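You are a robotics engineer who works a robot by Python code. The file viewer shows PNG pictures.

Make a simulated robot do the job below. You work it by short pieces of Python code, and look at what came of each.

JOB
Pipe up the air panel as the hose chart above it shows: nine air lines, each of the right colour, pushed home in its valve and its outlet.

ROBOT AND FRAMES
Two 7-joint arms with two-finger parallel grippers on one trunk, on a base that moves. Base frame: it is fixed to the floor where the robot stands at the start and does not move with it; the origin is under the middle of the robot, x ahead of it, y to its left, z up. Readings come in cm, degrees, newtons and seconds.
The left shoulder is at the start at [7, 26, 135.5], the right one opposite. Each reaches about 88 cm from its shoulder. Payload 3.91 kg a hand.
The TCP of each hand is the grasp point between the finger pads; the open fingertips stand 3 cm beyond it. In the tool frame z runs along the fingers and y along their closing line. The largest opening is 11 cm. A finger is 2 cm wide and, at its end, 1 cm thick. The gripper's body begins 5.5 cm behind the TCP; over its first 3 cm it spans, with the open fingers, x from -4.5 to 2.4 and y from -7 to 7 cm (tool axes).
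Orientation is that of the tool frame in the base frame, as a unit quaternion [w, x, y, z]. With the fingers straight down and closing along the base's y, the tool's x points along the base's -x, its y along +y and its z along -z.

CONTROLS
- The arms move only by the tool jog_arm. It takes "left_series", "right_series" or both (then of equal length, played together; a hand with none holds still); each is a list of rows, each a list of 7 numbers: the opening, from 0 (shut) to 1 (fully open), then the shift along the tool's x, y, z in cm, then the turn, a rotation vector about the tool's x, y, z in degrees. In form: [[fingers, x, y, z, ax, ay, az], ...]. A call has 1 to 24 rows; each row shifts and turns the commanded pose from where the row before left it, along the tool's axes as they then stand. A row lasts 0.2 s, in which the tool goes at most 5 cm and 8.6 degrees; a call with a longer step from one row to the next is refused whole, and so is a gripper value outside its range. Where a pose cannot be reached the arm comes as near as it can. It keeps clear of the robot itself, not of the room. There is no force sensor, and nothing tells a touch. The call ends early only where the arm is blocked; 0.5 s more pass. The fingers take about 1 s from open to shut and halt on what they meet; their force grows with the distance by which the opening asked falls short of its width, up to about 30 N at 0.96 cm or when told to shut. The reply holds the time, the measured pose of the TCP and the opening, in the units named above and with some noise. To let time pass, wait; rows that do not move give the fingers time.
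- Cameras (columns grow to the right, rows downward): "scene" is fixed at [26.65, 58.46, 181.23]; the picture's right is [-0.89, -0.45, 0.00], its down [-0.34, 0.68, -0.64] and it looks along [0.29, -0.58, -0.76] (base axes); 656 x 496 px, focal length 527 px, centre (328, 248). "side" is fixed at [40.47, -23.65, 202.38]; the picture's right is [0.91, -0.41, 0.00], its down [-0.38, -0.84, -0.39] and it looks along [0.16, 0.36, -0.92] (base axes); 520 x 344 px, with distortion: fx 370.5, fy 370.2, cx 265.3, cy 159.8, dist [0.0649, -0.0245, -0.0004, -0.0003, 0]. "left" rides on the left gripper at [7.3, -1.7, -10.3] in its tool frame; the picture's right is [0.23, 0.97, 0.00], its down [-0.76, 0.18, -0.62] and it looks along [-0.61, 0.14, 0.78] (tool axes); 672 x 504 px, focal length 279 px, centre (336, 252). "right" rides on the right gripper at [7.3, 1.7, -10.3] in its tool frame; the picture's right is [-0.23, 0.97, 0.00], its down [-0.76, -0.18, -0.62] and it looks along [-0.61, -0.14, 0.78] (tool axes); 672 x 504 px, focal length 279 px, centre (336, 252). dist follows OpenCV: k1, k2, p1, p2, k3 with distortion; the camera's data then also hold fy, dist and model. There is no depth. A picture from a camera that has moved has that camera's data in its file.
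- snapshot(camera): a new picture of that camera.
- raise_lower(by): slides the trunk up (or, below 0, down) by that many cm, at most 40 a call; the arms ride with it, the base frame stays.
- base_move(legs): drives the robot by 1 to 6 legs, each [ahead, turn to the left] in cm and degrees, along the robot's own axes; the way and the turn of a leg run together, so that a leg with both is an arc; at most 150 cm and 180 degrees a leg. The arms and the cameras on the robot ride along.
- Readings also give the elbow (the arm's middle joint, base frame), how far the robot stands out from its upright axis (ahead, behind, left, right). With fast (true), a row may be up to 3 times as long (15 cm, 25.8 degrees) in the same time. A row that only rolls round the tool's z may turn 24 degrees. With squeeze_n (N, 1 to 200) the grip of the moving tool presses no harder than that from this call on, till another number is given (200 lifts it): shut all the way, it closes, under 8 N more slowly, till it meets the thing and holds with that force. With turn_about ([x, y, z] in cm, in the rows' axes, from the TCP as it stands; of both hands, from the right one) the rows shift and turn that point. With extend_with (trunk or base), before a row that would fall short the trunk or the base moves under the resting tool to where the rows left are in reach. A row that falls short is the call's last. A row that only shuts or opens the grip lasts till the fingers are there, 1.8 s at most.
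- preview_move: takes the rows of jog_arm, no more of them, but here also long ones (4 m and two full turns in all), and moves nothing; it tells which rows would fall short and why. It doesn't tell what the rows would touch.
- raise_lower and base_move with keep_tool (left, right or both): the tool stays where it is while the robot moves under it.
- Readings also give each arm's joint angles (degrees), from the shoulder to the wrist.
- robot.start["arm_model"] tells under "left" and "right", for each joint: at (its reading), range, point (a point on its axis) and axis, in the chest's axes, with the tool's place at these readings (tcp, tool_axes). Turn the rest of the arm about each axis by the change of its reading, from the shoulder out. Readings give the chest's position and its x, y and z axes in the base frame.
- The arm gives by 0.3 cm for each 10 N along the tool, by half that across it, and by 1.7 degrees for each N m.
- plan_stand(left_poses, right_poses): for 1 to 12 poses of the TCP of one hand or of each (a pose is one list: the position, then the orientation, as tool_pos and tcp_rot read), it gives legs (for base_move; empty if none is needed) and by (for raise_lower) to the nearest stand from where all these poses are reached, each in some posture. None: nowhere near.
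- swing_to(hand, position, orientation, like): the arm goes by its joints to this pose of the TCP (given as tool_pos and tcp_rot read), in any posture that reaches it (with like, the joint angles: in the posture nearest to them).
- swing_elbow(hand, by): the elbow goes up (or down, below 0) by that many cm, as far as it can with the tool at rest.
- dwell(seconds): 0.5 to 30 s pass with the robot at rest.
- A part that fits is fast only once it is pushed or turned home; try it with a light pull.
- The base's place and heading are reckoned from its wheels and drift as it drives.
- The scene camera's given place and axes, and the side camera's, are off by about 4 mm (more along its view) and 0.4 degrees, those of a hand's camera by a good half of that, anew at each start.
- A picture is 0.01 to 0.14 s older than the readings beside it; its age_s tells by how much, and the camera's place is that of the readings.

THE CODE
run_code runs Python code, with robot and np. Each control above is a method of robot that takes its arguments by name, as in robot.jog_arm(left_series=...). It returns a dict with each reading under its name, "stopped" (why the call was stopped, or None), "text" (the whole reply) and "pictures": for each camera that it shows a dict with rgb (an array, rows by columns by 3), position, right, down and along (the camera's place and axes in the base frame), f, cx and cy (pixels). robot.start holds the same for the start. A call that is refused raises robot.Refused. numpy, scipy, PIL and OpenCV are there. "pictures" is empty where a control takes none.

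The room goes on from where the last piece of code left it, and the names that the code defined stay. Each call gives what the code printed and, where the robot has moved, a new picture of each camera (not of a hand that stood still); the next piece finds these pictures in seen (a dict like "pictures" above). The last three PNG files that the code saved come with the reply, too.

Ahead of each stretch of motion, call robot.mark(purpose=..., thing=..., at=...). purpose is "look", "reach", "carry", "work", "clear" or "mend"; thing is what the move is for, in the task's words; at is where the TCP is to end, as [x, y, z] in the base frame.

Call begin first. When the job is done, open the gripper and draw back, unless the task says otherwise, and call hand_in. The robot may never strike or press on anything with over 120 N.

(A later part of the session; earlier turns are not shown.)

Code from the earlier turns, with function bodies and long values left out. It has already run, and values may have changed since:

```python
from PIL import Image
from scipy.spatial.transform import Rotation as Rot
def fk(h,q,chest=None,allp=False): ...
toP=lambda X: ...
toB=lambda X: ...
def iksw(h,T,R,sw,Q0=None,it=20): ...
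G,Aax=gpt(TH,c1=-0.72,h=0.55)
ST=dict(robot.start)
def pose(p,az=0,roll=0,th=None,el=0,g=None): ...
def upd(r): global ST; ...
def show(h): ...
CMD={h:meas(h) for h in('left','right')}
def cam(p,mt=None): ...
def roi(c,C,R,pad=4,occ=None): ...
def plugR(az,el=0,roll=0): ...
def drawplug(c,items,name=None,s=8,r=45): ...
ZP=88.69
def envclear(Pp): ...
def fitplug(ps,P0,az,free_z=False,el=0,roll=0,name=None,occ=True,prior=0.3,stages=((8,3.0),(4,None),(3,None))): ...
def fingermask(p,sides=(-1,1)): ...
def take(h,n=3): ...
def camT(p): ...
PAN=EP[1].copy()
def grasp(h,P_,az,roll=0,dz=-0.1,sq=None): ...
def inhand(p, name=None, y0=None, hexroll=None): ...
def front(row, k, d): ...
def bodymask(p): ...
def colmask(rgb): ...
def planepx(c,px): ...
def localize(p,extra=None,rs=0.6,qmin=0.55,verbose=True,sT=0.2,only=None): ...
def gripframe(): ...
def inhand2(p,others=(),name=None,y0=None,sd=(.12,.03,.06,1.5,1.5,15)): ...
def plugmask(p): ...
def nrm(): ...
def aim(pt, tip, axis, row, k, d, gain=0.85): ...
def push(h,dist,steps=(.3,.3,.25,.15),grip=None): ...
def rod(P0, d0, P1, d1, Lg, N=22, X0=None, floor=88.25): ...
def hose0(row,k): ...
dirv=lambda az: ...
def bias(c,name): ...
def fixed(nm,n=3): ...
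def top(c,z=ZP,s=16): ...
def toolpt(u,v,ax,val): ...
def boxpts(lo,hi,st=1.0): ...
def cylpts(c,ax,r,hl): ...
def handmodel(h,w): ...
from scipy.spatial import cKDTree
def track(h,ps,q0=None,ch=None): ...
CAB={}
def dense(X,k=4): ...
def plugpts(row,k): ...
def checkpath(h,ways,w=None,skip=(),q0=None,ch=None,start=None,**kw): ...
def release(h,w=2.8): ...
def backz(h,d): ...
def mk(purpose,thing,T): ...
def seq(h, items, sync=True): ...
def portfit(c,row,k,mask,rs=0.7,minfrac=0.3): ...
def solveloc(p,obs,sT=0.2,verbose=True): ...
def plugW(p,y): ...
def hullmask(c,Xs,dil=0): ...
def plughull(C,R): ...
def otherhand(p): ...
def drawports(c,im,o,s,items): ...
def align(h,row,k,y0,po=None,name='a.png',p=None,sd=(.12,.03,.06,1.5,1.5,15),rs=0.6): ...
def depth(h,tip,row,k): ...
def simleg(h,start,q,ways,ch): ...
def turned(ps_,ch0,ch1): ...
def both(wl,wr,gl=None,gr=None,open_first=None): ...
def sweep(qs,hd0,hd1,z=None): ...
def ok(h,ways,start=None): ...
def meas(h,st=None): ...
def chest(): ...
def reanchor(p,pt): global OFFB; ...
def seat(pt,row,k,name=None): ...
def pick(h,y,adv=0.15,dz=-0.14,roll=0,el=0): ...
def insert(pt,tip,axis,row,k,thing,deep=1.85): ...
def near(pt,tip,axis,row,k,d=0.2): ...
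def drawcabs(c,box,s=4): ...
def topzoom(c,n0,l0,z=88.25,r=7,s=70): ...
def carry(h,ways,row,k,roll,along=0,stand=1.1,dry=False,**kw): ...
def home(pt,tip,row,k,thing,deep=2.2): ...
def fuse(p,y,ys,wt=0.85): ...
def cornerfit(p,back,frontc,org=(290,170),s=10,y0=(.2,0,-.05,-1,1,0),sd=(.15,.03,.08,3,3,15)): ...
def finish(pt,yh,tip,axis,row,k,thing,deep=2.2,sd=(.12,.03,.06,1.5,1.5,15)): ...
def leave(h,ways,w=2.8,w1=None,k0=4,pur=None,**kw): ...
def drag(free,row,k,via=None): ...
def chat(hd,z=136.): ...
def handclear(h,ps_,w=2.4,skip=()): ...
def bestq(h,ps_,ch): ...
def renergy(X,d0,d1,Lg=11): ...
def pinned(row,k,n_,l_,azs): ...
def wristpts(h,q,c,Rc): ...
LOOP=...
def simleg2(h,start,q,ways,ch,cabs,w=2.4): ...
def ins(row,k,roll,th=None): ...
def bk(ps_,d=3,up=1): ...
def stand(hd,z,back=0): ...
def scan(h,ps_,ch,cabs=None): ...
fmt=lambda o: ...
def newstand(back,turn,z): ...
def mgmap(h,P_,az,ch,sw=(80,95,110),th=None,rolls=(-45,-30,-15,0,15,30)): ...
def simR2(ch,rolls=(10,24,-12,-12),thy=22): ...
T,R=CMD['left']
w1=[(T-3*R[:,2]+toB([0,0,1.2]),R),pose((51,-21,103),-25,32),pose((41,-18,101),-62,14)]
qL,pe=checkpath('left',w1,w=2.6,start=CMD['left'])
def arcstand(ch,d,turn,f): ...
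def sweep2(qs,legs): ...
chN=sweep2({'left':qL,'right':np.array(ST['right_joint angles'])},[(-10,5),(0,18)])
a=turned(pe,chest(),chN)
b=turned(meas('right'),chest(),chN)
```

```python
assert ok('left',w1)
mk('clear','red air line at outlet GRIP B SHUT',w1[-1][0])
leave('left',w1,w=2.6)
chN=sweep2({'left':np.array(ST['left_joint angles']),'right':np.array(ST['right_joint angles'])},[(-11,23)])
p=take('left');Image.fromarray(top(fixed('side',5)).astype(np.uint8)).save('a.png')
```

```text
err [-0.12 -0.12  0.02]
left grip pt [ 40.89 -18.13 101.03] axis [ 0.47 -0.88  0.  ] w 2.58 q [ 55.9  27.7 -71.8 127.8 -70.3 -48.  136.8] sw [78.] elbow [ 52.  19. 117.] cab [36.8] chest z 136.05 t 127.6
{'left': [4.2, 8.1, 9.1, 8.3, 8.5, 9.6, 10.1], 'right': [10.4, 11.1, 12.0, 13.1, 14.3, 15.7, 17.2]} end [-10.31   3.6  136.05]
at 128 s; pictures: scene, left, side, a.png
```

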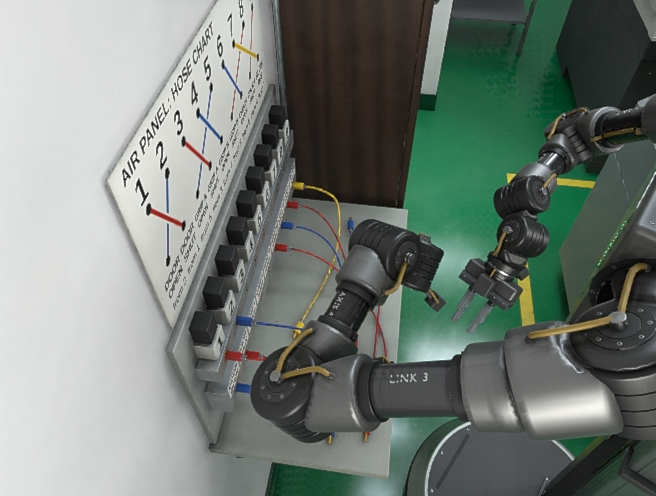

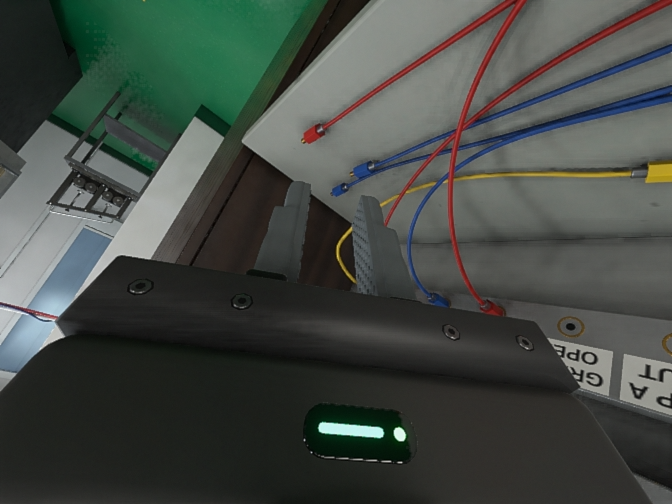

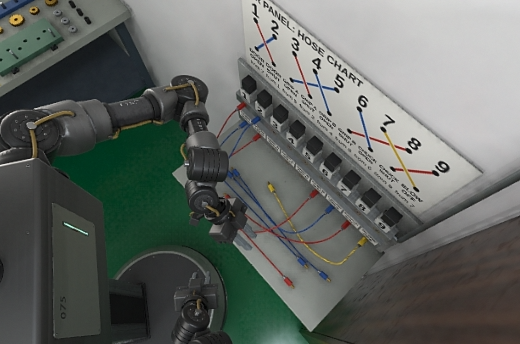

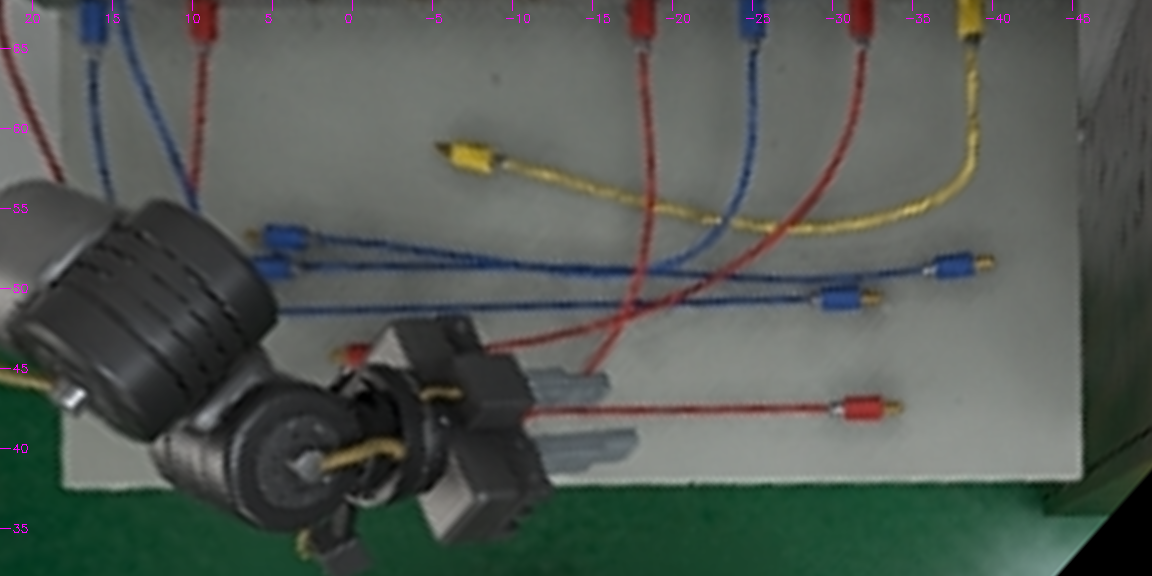

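```python
mk('reach','free end of the red air line from GRIP B SHUT',pose((40,3.6,ZP),87)[0])
r=upd(robot.base_move(legs=[[-11,23]]));print(r['text'][:600])
show('left');show('right');print(toP(chest()[0]))
pl=take('left');ptl=localize(pl,sT=.7,rs=1.2)
pr=take('right');ptr=localize(pr,sT=.7,rs=1.2)
```

```text
time: 129.8
left_tool_pos: [30.31, 14.01, 103.4]
left_tcp_rot: [0.298, 0.125, 0.931, -0.171]
left_width: 2.58
left_joint angles: [56.0, 27.7, -71.8, 127.8, -70.4, -47.9, 137.0]
left_elbow: [15.0, 47.85, 117.03]
right_tool_pos: [17.14, 4.39, 90.75]
right_tcp_rot: [-0.219, 0.687, -0.651, -0.236]
right_width: 2.74
right_joint angles: [39.5, 30.9, -88.9, 123.8, -38.3, -44.4, 61.8]
right_elbow: [26.42, -35.39, 109.65]
trunk travel left (down, up): [-87.0, 7.0]
robot x, y, heading: [-11.29, -0.13, 12.8]
stands out: [46.7, 28.4, 48.1, 49.1]
chest position: [-10.96, -0.3, 135.9]
chest axes: [[0.9743, 
left grip pt [ 34.31   2.83 101.04] axis [ 0.79 -0.62  0.  ] w 2.58 q [ 56.   27.7 -71.8 127.8 -70.4 -47.9 137. ] sw [78.] elbow [ 29.  41. 117.] cab [56.8] chest z 135.9 t 129.8
right grip pt [18.22  1.02 88.31] axis [ 0.26  0.97 -0.01] w 2.74 q [ 39.5  30.9 -88.9 123.8 -38.3 -44.4  61.8] sw [71.] elbow [ 14. -42. 110.] cab [17.8] chest z 135.9 t 129.8
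[-10.39   3.54 135.9 ]
no ports
no ports
at 130 s; pictures: scene, right, left, side
```

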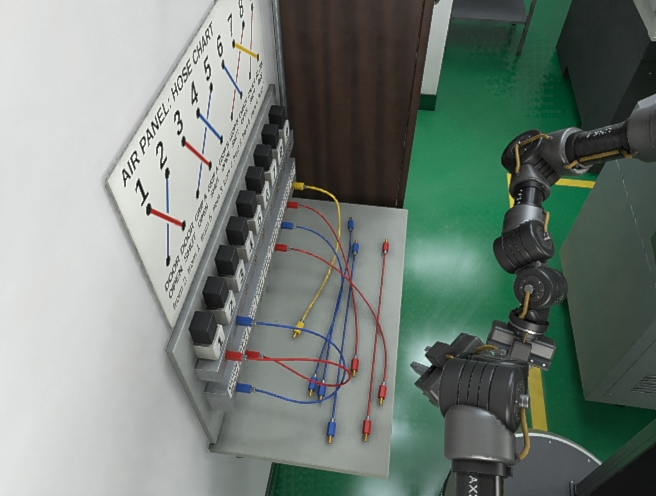

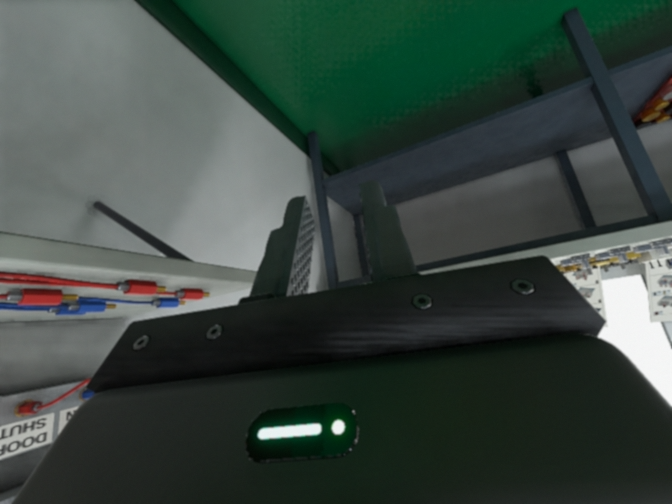

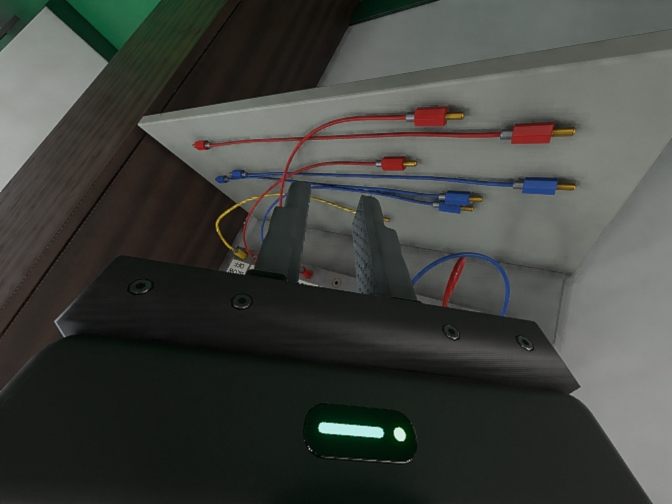

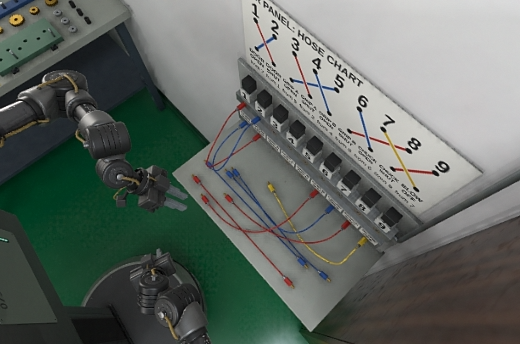

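```python
sc=fixed('scene',6);sd=fixed('side',6)
FREE={'L8L':(40,3.6,87),'L7L':(42.3,10.7,90),'L6L':(45.8,-1.2,92),'L5L':(48.55,12,90),'L4L':(51.4,4.9,90),'L3L':(53.2,4,86),'L2L':(58.2,-7.6,77),'L7R':(42.5,-31.9,-90),'L5R':(49.36,-30.6,-90),'L4R':(51.4,-37.6,-85)}
FY={}
for k,(n_,l_,az) in FREE.items():
    print(k,end=' ');FY[k]=fitplug([sd],(n_,l_,ZP),az,stages=((3,1.2),(2,.8)))
Image.fromarray(top(sd).astype(np.uint8)).save('a.png');Image.fromarray(top(sc).astype(np.uint8)).save('b.png')
for k in('L8L','L7L','L6L','L5L'):
    y=fitplug([pl],FY[k][:3],FY[k][3]);print('   ',k,y[:2]-FY[k][:2])
Image.fromarray(top(cam(pl)).astype(np.uint8)).save('c.png')
```

```text
L8L plug [40.02  3.72 88.69 86.6   0.    0.  ] rms 2.13
L7L plug [42.13 10.8  88.69 91.39  0.    0.  ] rms 1.95
L6L plug [45.79 -1.17 88.69 92.18  0.    0.  ] rms 2.09
L5L plug [48.64 11.94 88.69 89.    0.    0.  ] rms 6.29
L4L plug [51.53  5.11 88.69 99.23  0.    0.  ] rms 7.66
L3L plug [53.07  4.08 88.69 88.46  0.    0.  ] rms 6.24
L2L plug [58.22 -7.58 88.69 76.95  0.    0.  ] rms 2.21
L7R plug [ 42.49 -31.95  88.69 -89.92   0.     0.  ] rms 2.51
L5R plug [ 49.5  -30.62  88.69 -92.02   0.     0.  ] rms 4.09
L4R plug [ 51.35 -37.53  88.69 -82.61   0.     0.  ] rms 1.84
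plug [40.05  3.84 88.69 86.93  0.    0.  ] rms 3.46
    L8L [0.03 0.12]
plug [42.15 10.85 88.69 90.1   0.    0.  ] rms 3.36
    L7L [0.02 0.05]
plug [45.76 -0.87 88.69 91.72  0.    0.  ] rms 3.37
    L6L [-0.03  0.29]
plug [48.31 12.16 88.69 90.77  0.    0.  ] rms 2.94
    L5L [-0.33  0.22]
at 130 s; pictures: a.png, b.png, c.png
```

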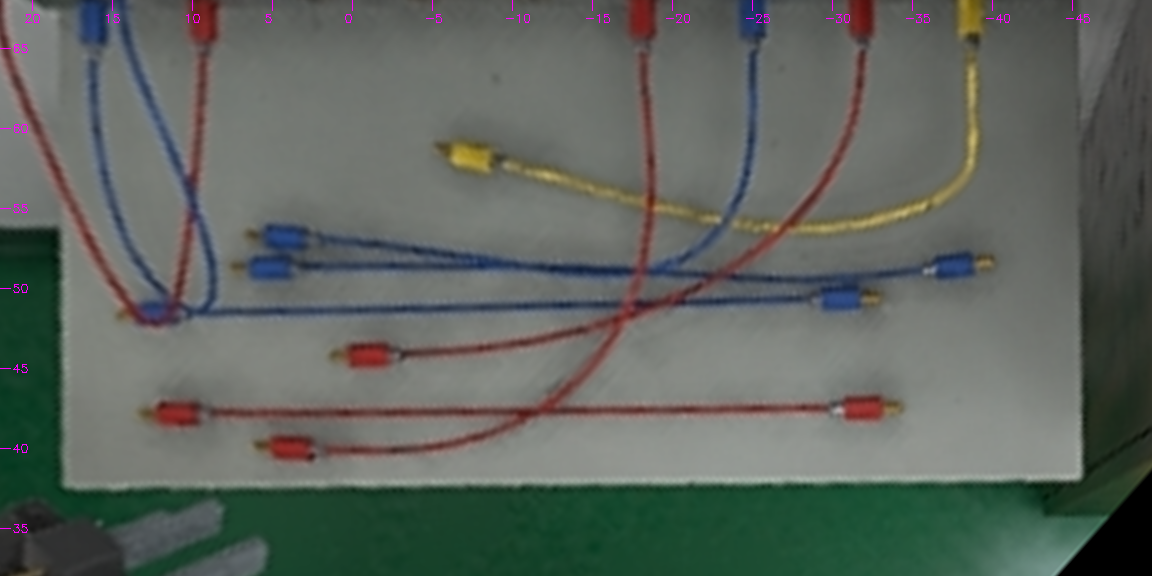

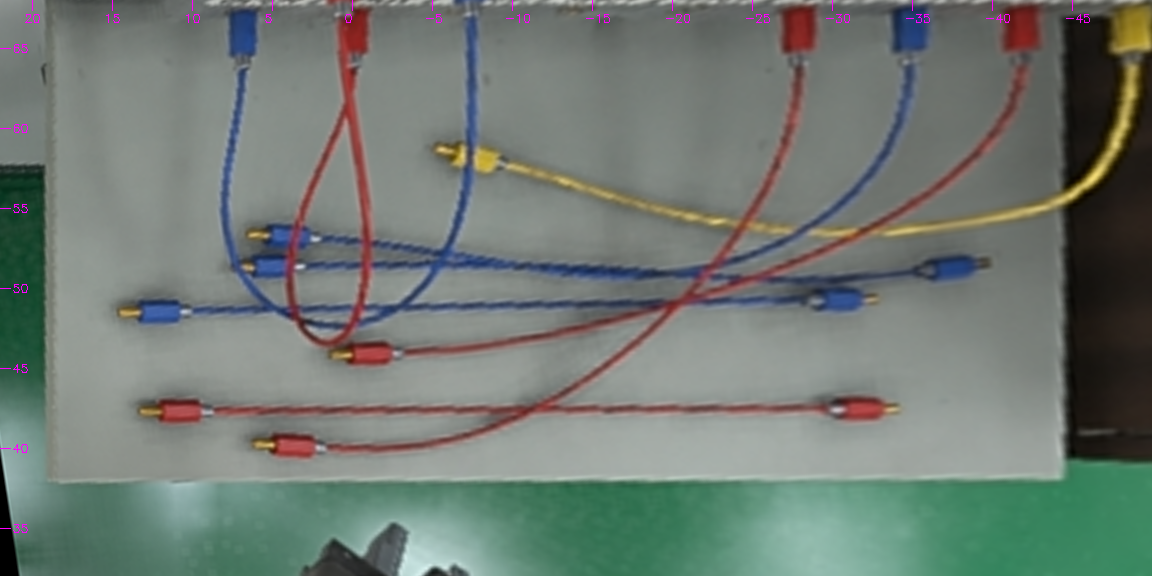

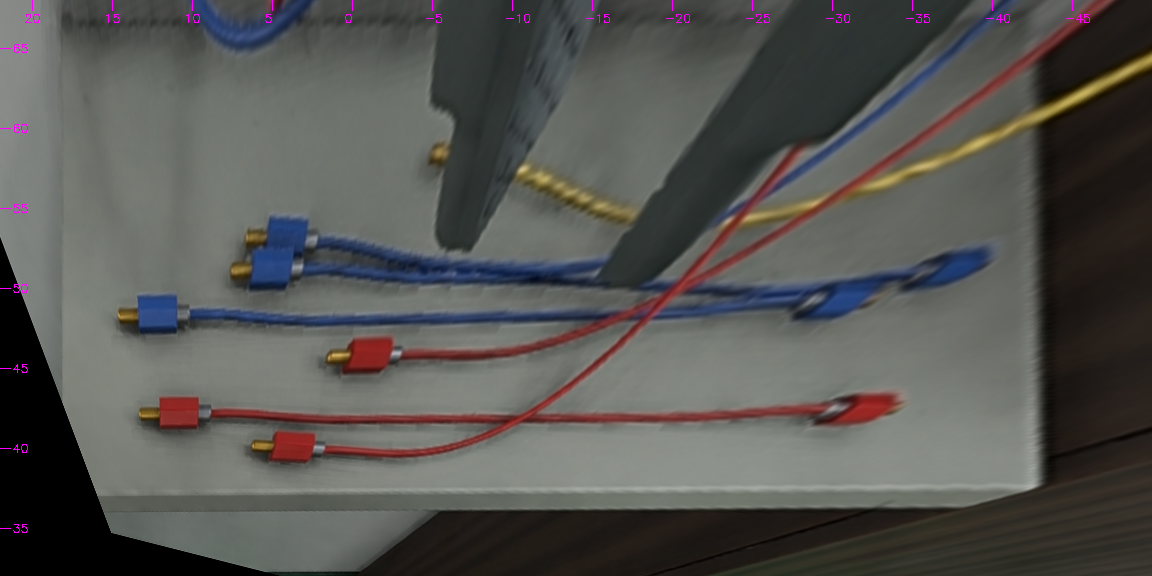

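```python
wl=[pose((29,27,94),-48,14)];wr=[pose((30,1.5,93.5),80),pose((39.8,3.3,91.0),86.6)]
checkpath('left',wl);checkpath('right',wr,w=2.2)
if ok('left',wl) and ok('right',wr):
    both(wl,wr,gr=2.15)
    p=take('right');sd=fixed('side',5)
    y=fitplug([p],FY['L8L'][:3],87,name='a.png');yf=fitplug([p],y[:3],y[3],free_z=True,prior=3)
    y=fuse(p,y,FY['L8L'])
    Image.fromarray(topzoom(cam(p),41,3,z=88.45).astype(np.uint8)).save('b.png')
```

```text
rows 8 margin [14 12 11 11 12 13 16 17] j [4 4 4 4 4 4 4 4] q end [ 21.  72. -56. 127. -33. -16.  78.] sw [103.]
  rows 7 margin [21 24 28 34 34 34 34] j [4 4 4 5 5 5 5] q end [ 61.  17. -84.  84. -50.  -6.  52.] sw [86.]
err [ 0.1   0.08 -0.3 ]
left grip pt [29.12 27.09 93.7 ] axis [ 0.67 -0.74  0.  ] w 2.58 q [ 22.1  71.6 -57.8 126.9 -31.6 -16.3  77.5] sw [104.] elbow [  9.  63. 123.] cab [82.3] chest z 135.95 t 132.0
err [-0.08  0.13  0.06]
right grip pt [39.71  3.43 91.06] axis [ 0.06  1.   -0.  ] w 2.15 q [ 60.4  17.4 -83.7  83.7 -50.4  -5.8  51.5] sw [85.] elbow [ 26. -34. 118.] cab [11.5] chest z 135.95 t 132.0
plug [40.15  3.79 88.69 87.33  0.    0.  ] rms 1.99
plug [40.27  4.44 88.33 87.82  1.64 -1.99] rms 1.82
fused [40.13  3.73 88.73 87.33  0.    0.  ]
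at 132 s; pictures: scene, right, left, side, a.png, b.png
```

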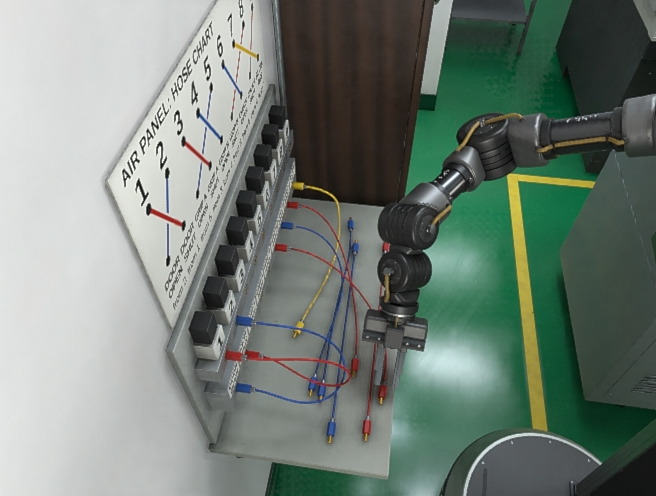

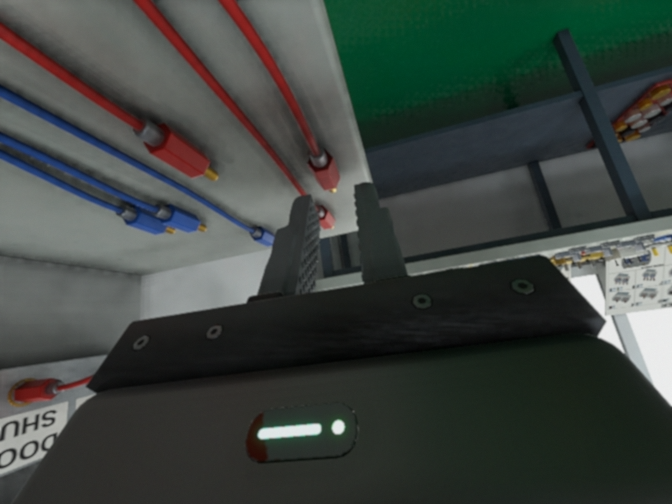

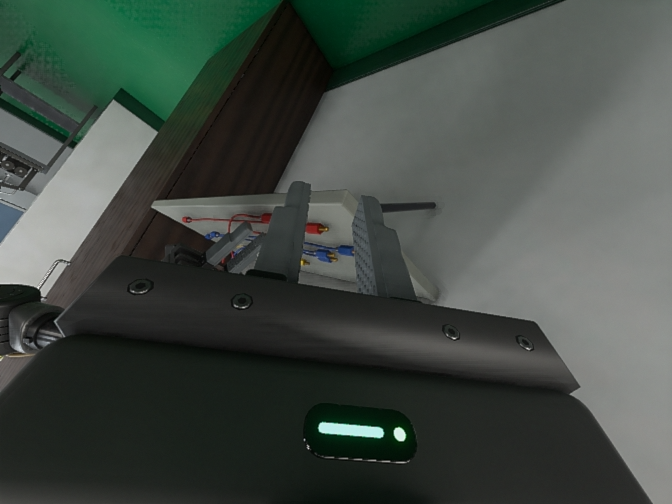

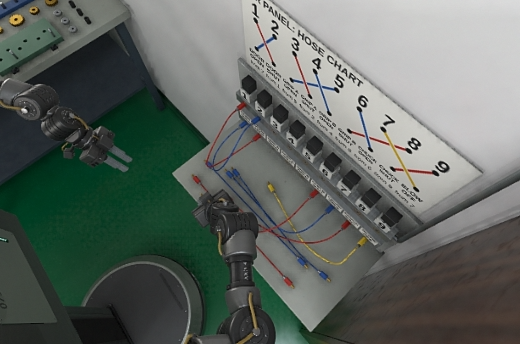

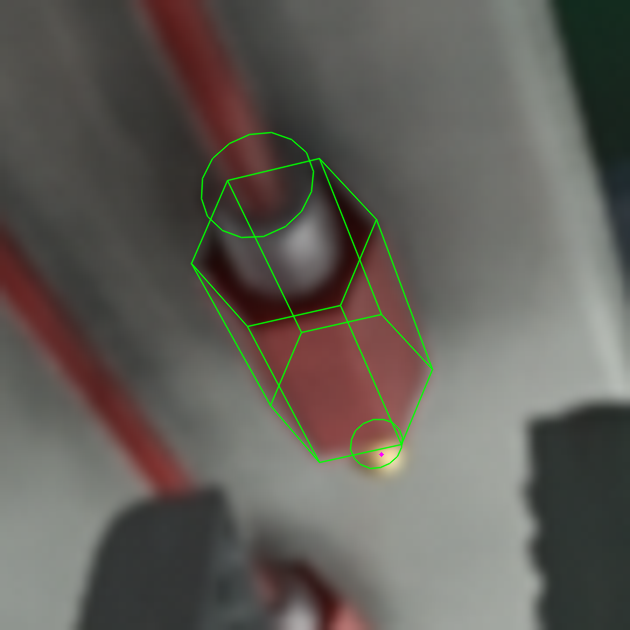

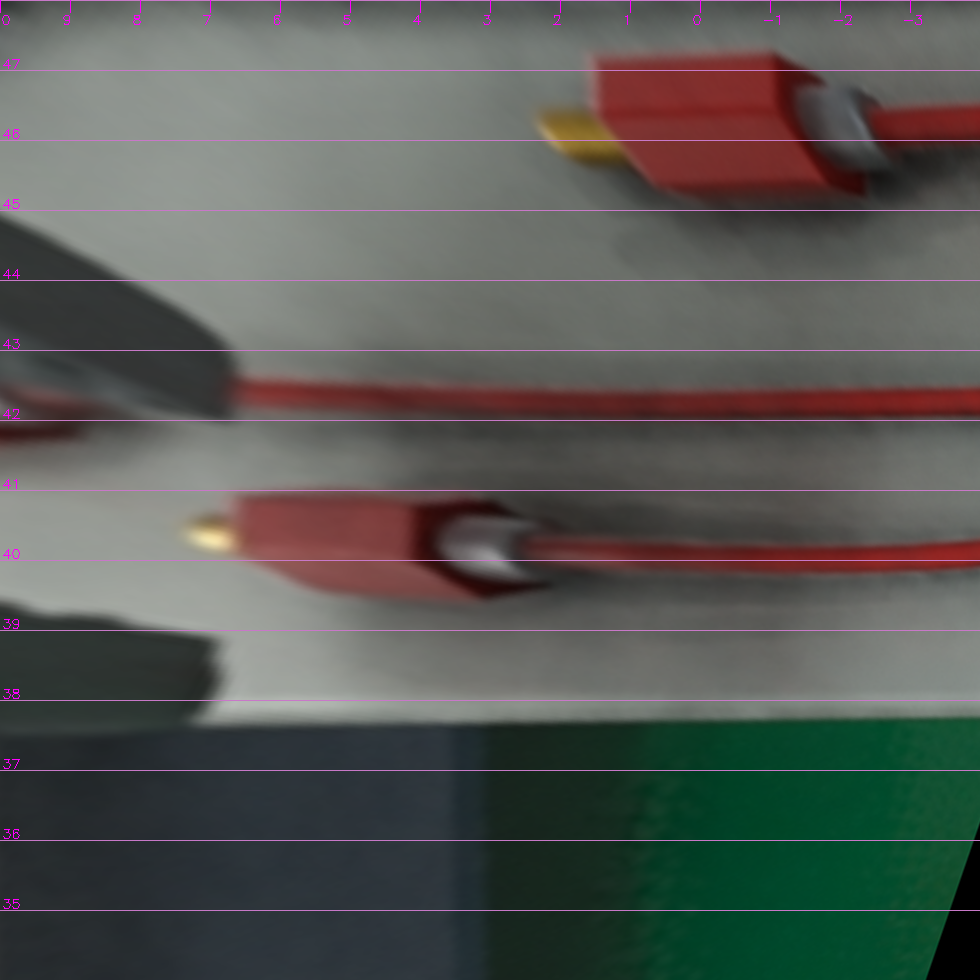

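```python
y=np.array([40.04,3.85,88.62,87.3,0,0])
yh=pick('right',y,adv=0,dz=-0.03)
cab_keep={k:CAB[k] for k in CAB};CAB.pop('L8')
wc=[pose((40.5,2.5,94.5),84,-4),pose((44,-13,105),46,-22),pose((53,-28,111),10,-8)]
checkpath('right',wc+ins('V',8,10),w=1.4);print(ok('right',wc+ins('V',8,10)))
```

```text
err [ 0.05 -0.18 -0.02] deg [ 0.24 -0.46 -0.14]
right grip pt [40.11  3.68 88.58] axis [0.05 1.   0.  ] w 1.36 q [ 58.7  15.9 -84.8  78.8 -48.1  -4.7  47.2] sw [86.] elbow [ 25. -34. 117.] cab [12.5] chest z 136.17 t 133.6
  in hand [ 0.14  0.01  0.05  0.44  0.22 -0.31] rms 2.31 tip(grip fr) [2.74 0.03 0.06] tip(panel) [40.22  6.42 88.65]
   env-fing     [ 2.1  5.9  7.9  9.6 11.3 13.1 14.8 16.4 16.4 14.9 13.4 11.8 10.   8.1  6.1  2.1  0.2]
  rows 17 margin [33 29 28 27 26 25 24 24 23 21 20 18 16 14 13 17 20] j [5 5 5 5 5 5 5 5 5 5 5 5 5 5 5 5 5] q end [ 80.  30. -73.  69. -64. -37. 105.] sw [91.]
True
at 134 s; pictures: scene, right, side, a.png
```

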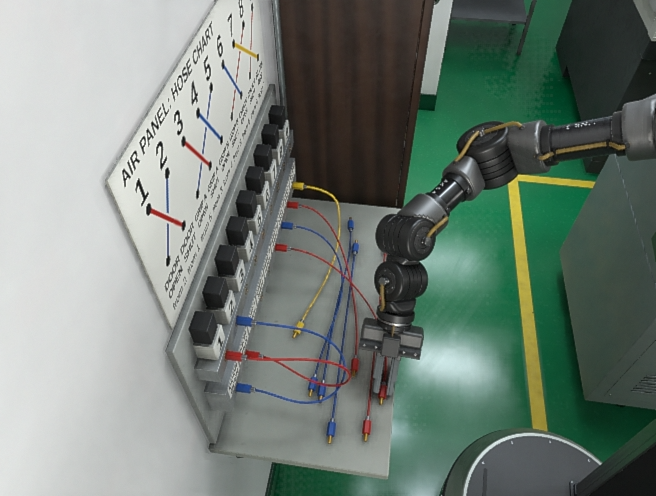

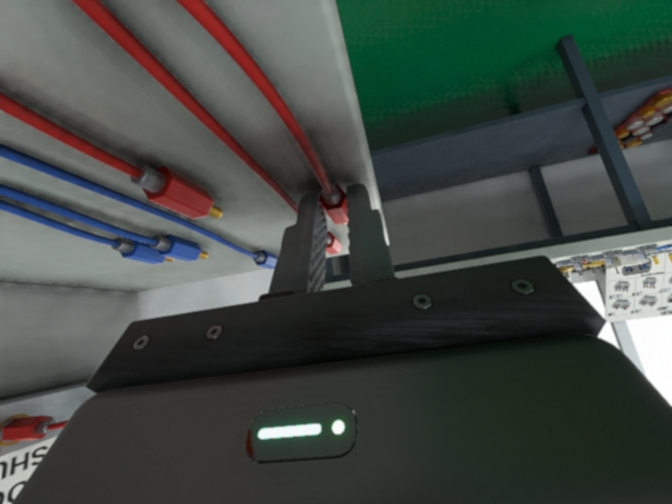

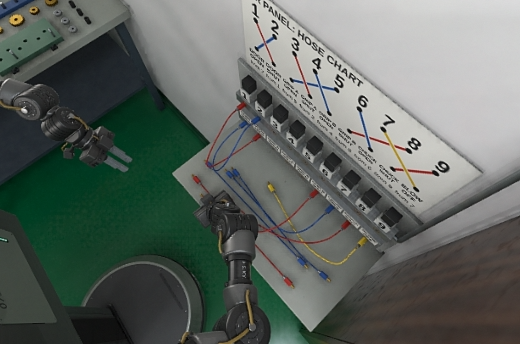

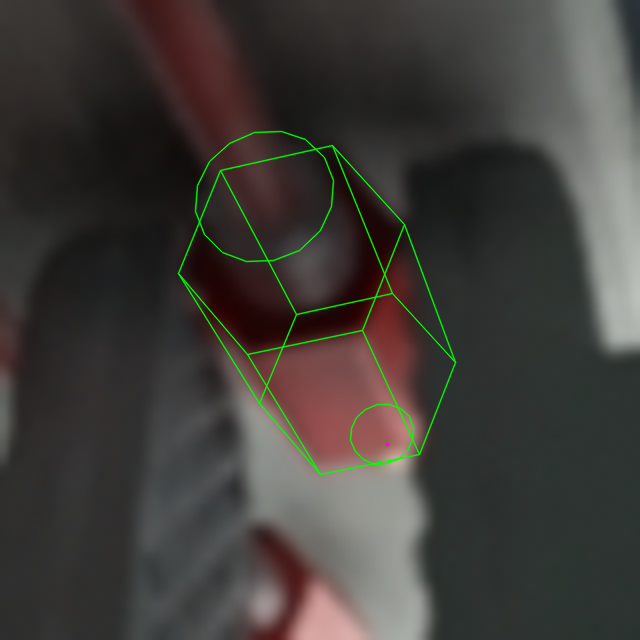

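```python
mk('carry','red air line to valve 8',pose(front('V',8,1.25),PAN[3],10)[0])
r=carry('right',wc,'V',8,10,along=.15)
if r is not None:
    yh=np.array([.14,0,.04,.2,.2,0]);pt,y_,tip,axis=align('right','V',8,yh,sd=(.08,.012,.04,.5,1,10))
```

```text
err [ 0.15  0.04 -0.05]
right grip pt [ 61.4  -31.96 109.88] axis [ 1.  0. -0.] w 1.36 q [ 79.9  33.5 -74.5  77.8 -67.9 -38.3 112.3] sw [92.] elbow [ 25. -44. 131.] cab [3.3] chest z 136.21 t 137.9
  in hand [ 0.18 -0.01  0.05 -0.41  1.92 -3.02] rms 2.76 tip(grip fr) [ 2.79 -0.03  0.13] tip(panel) [ 64.07 -32.05 110.03]
  target port [0.01 0.03] q0.93 v0.16
  right ['O5', 'V6', 'V7', 'V9', 'V8'] dT [-0.12 -0.1   0.01] sd [0.03 0.02 0.02] dR [ 0.01 -0.04  0.06] px 0.42
  tip - port [-1.06 -0.11  0.08] axis [57.27  0.17  1.74]
at 138 s; pictures: scene, right, side, a.png
```

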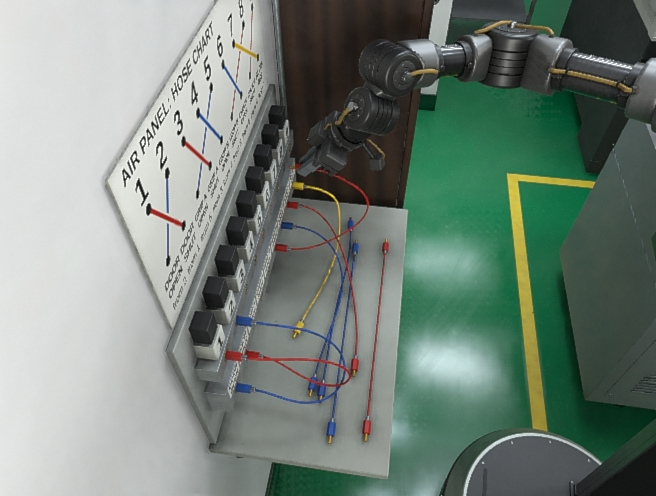

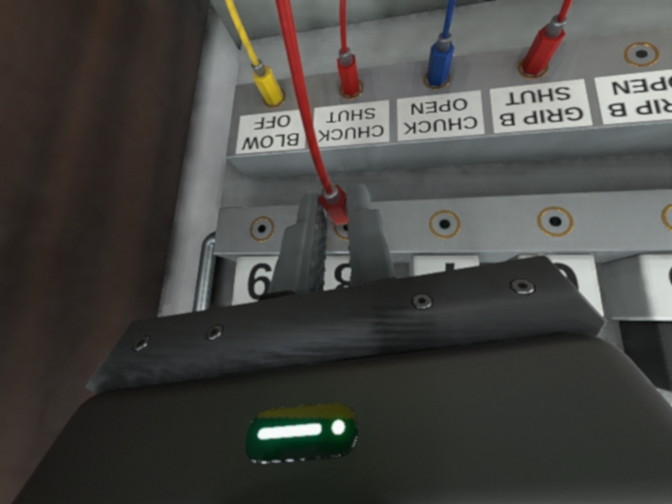

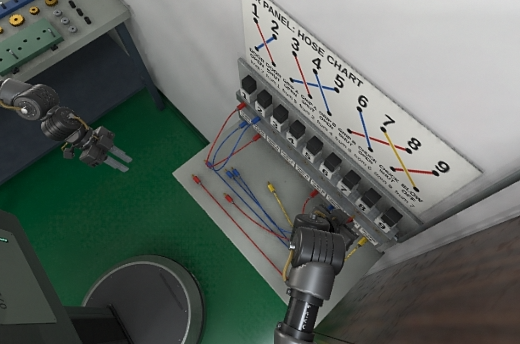

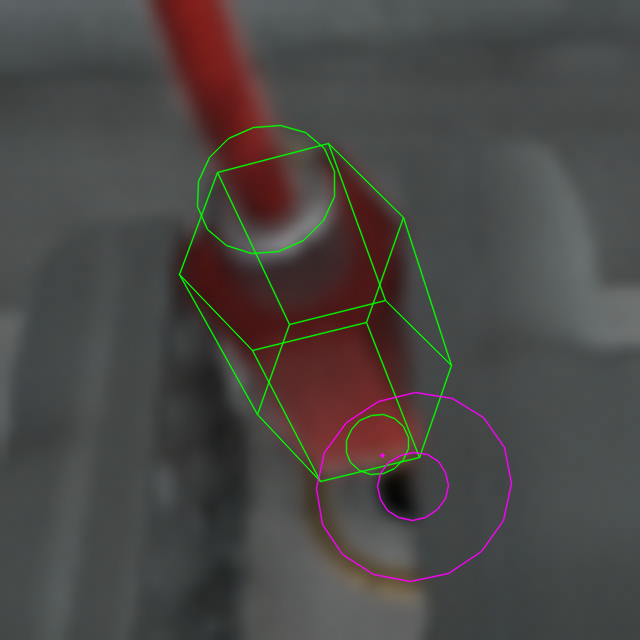

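```python
RM=(.08,.012,.04,.5,.6,10);yh=np.array([.16,0,.045,0,.7,-1])
pt,y_,tip,axis=align('right','V',8,yh,sd=RM)
p3,tip=finish(pt,yh,tip,axis,'V',8,'red air line into valve 8',sd=RM)
Image.fromarray(np.hstack([seat(p3,'O',k) for k in(6,7,8,9)])).save('c.png')
```

```text
in hand [ 0.17 -0.02  0.05 -0.49  1.62 -2.95] rms 2.74 tip(grip fr) [ 2.78 -0.04  0.12] tip(panel) [ 64.07 -32.06 110.01]
  target port [0.01 0.02] q0.93 v0.16
  right ['O5', 'V6', 'V7', 'V9', 'V8'] dT [-0.12 -0.1   0.02] sd [0.03 0.02 0.02] dR [ 0.01 -0.03  0.06] px 0.41
  tip - port [-1.06 -0.11  0.07] axis [57.28  0.04  1.46]
err [-0.04 -0.04  0.06] deg [-0.06 -0.    0.19]
right grip pt [ 62.18 -31.91 109.92] axis [ 1.    0.01 -0.02] w 1.36 q [ 80.6  31.9 -74.7  74.  -67.6 -36.7 109.8] sw [92.] elbow [ 26. -44. 131.] cab [3.4] chest z 136.21 t 138.7
  in hand [ 0.17 -0.01  0.03 -0.34  1.57 -3.8 ] rms 2.64 tip(grip fr) [ 2.78 -0.03  0.1 ] tip(panel) [ 64.99 -31.89 109.95]
  target port [0.02 0.01] q0.89 v0.16
  right ['O5', 'V6', 'V7', 'V9', 'V8'] dT [ 0.04 -0.03 -0.01] sd [0.02 0.02 0.01] dR [0.02 0.12 0.05] px 0.47
  tip - port [-0.14  0.05  0.  ] axis [57.29  0.74  0.22]
err [-0.86  0.08 -0.03] deg [-0.22  0.75 -0.17]
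right grip pt [ 63.63 -31.86 109.87] axis [ 1.    0.01 -0.04] w 1.36 q [ 81.4  29.1 -75.1  67.  -65.7 -35.  105.4] sw [93.] elbow [ 27. -42. 132.] cab [3.9] chest z 136.02 t 140.1
  ports ['O5', 'V6', 'V7', 'V9'] tip - port (as gripped) [ 1.38 -0.01  0.03]
err [ 0.26  0.13 -0.02] deg [-0.13 -0.36 -0.11]
right grip pt [ 63.66 -31.81 109.91] axis [ 1.    0.01 -0.02] w 1.36 q [ 80.8  30.5 -74.6  70.4 -65.7 -36.6 107.1] sw [92.] elbow [ 26. -43. 131.] cab [3.5] chest z 136.21 t 140.9
  ports ['O5', 'V6', 'V7', 'V9'] tip - port (as gripped) [ 1.38 -0.01  0.04]
  under the pull the hand moved -0.04 (camera) -0.01 (reading) HELD
  in hand [ 0.28 -0.05  0.08 -1.02  5.44 -4.57] rms 2.79 tip(grip fr) [ 2.87 -0.1   0.33] tip(panel) [ 66.61 -31.99 110.22]
  seat O6 gap -0.00 [22.34] cost 7.4
  seat O7 gap 0.19 [22.48] cost 4.2
  seat O8 gap -0.02 [25.98] cost 6.5
  seat O9 gap -0.01 [19.38] cost 6.7
at 141 s; pictures: scene, right, side, b.png, a.png, c.png
```

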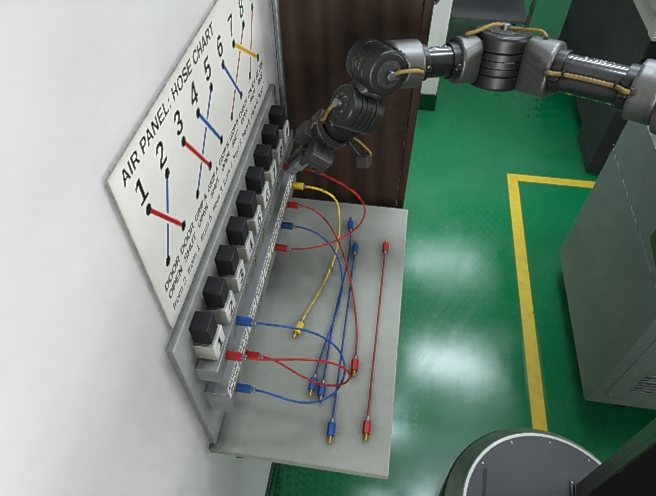

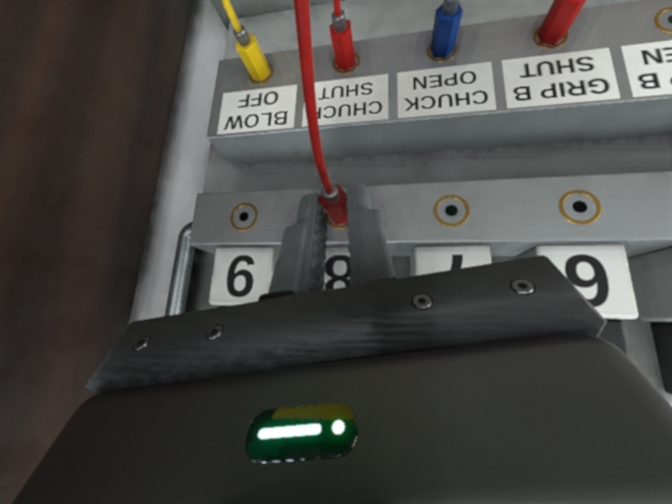

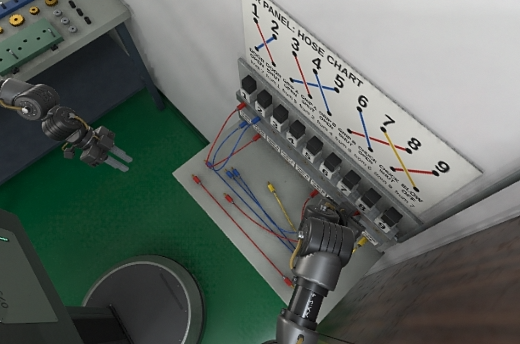

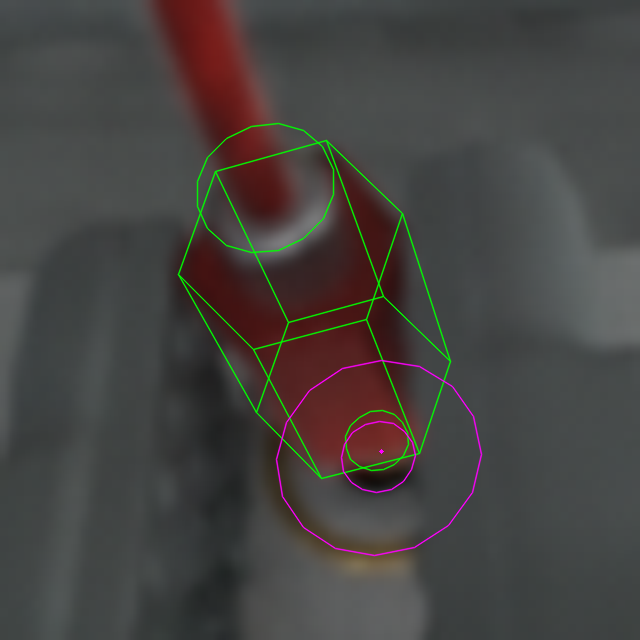

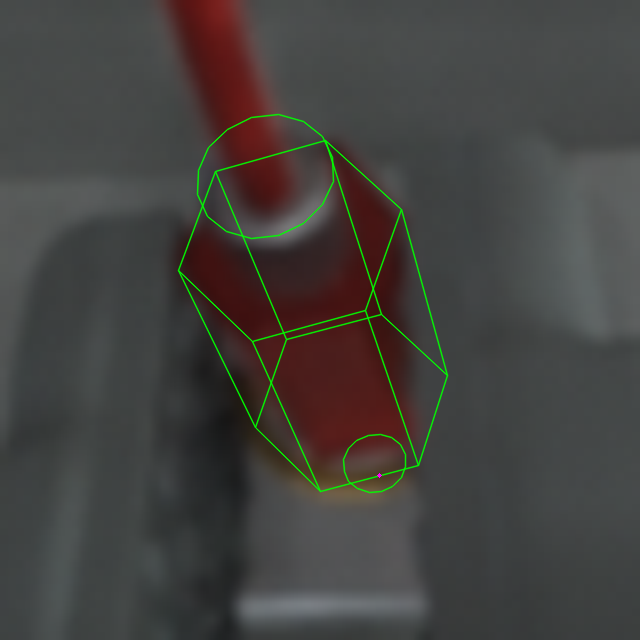

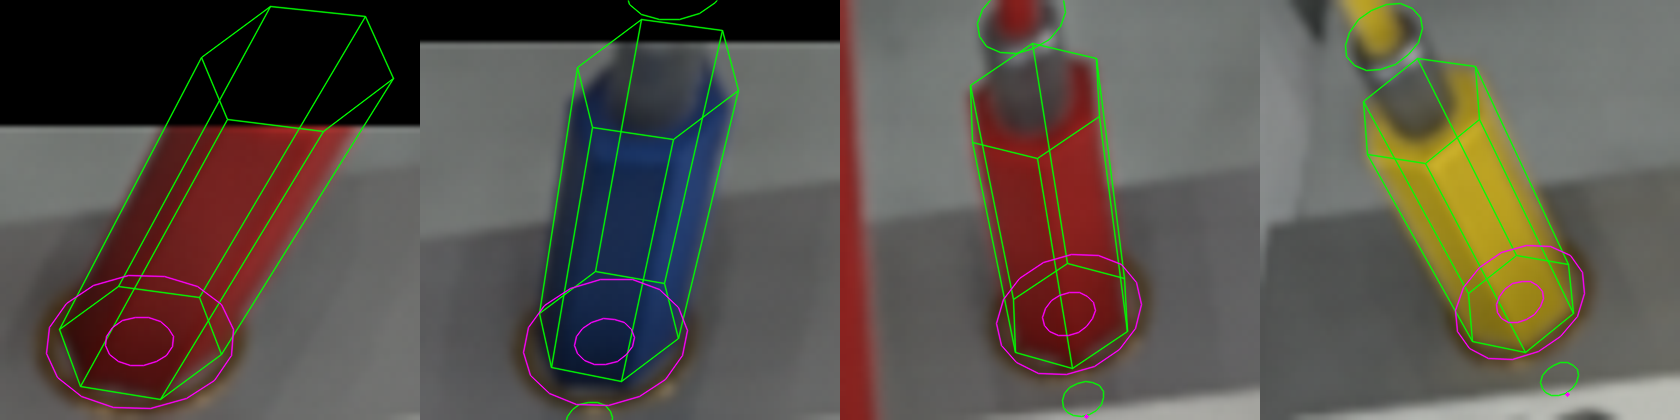

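```python
CAB['L8']=LOOP['L8']
w1=[bk(CMD['right'],3,1),pose((54,-22,113),22,-12),pose((46.5,-5,100),72,-12),pose((45.8,-1.5,91),92)]
q,_=checkpath('right',w1,w=2.6,start=CMD['right']);good=ok('right',w1)
if good:
    mk('reach','free end of the red air line from CHUCK SHUT',pose((45.8,-1.2,ZP),92)[0])
    leave('right',w1,w=2.6,w1=2.4,k0=8)
    p=take('right');sd=fixed('side',5);sc=fixed('scene',5)
    ys=fitplug([sd],FY['L6L'][:3],92,stages=((3,1.2),(2,.8)))
    y=fitplug([p],ys[:3],92,name='a.png');yf=fitplug([p],y[:3],y[3],free_z=True,prior=3)
    y=fuse(p,y,ys)
    Image.fromarray(drawcabs(sc,(200,130,420,460),3).astype(np.uint8)).save('b.png');Image.fromarray(drawcabs(sd,(180,90,400,330),4).astype(np.uint8)).save('c.png')
```

```text
rows 16 margin [14 11 12 13 15 17 18 19 20 20 21 21 22 25 27 28] j [5 5 5 5 5 5 5 5 5 5 5 5 5 5 5 5] q end [ 65.  15. -83.  64. -56.   9.  36.] sw [93.]
err [-0.05 -0.12  0.03]
right grip pt [45.75 -1.62 91.03] axis [-0.04  1.   -0.  ] w 2.37 q [ 65.5  15.1 -85.3  63.9 -54.5  10.4  36.5] sw [95.] elbow [ 27. -33. 121.] cab [11.4] chest z 136.23 t 145.2
plug [45.35 -0.74 88.69 78.7   0.    0.  ] rms 2.09
plug [45.97 -0.96 88.69 91.71  0.    0.  ] rms 2.2
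plug [46.01 -0.43 88.4  92.32  2.07 -0.92] rms 2.05
fused [45.99 -0.75 88.57 91.71  0.    0.  ]
at 145 s; pictures: scene, right, side, a.png, b.png, c.png
```

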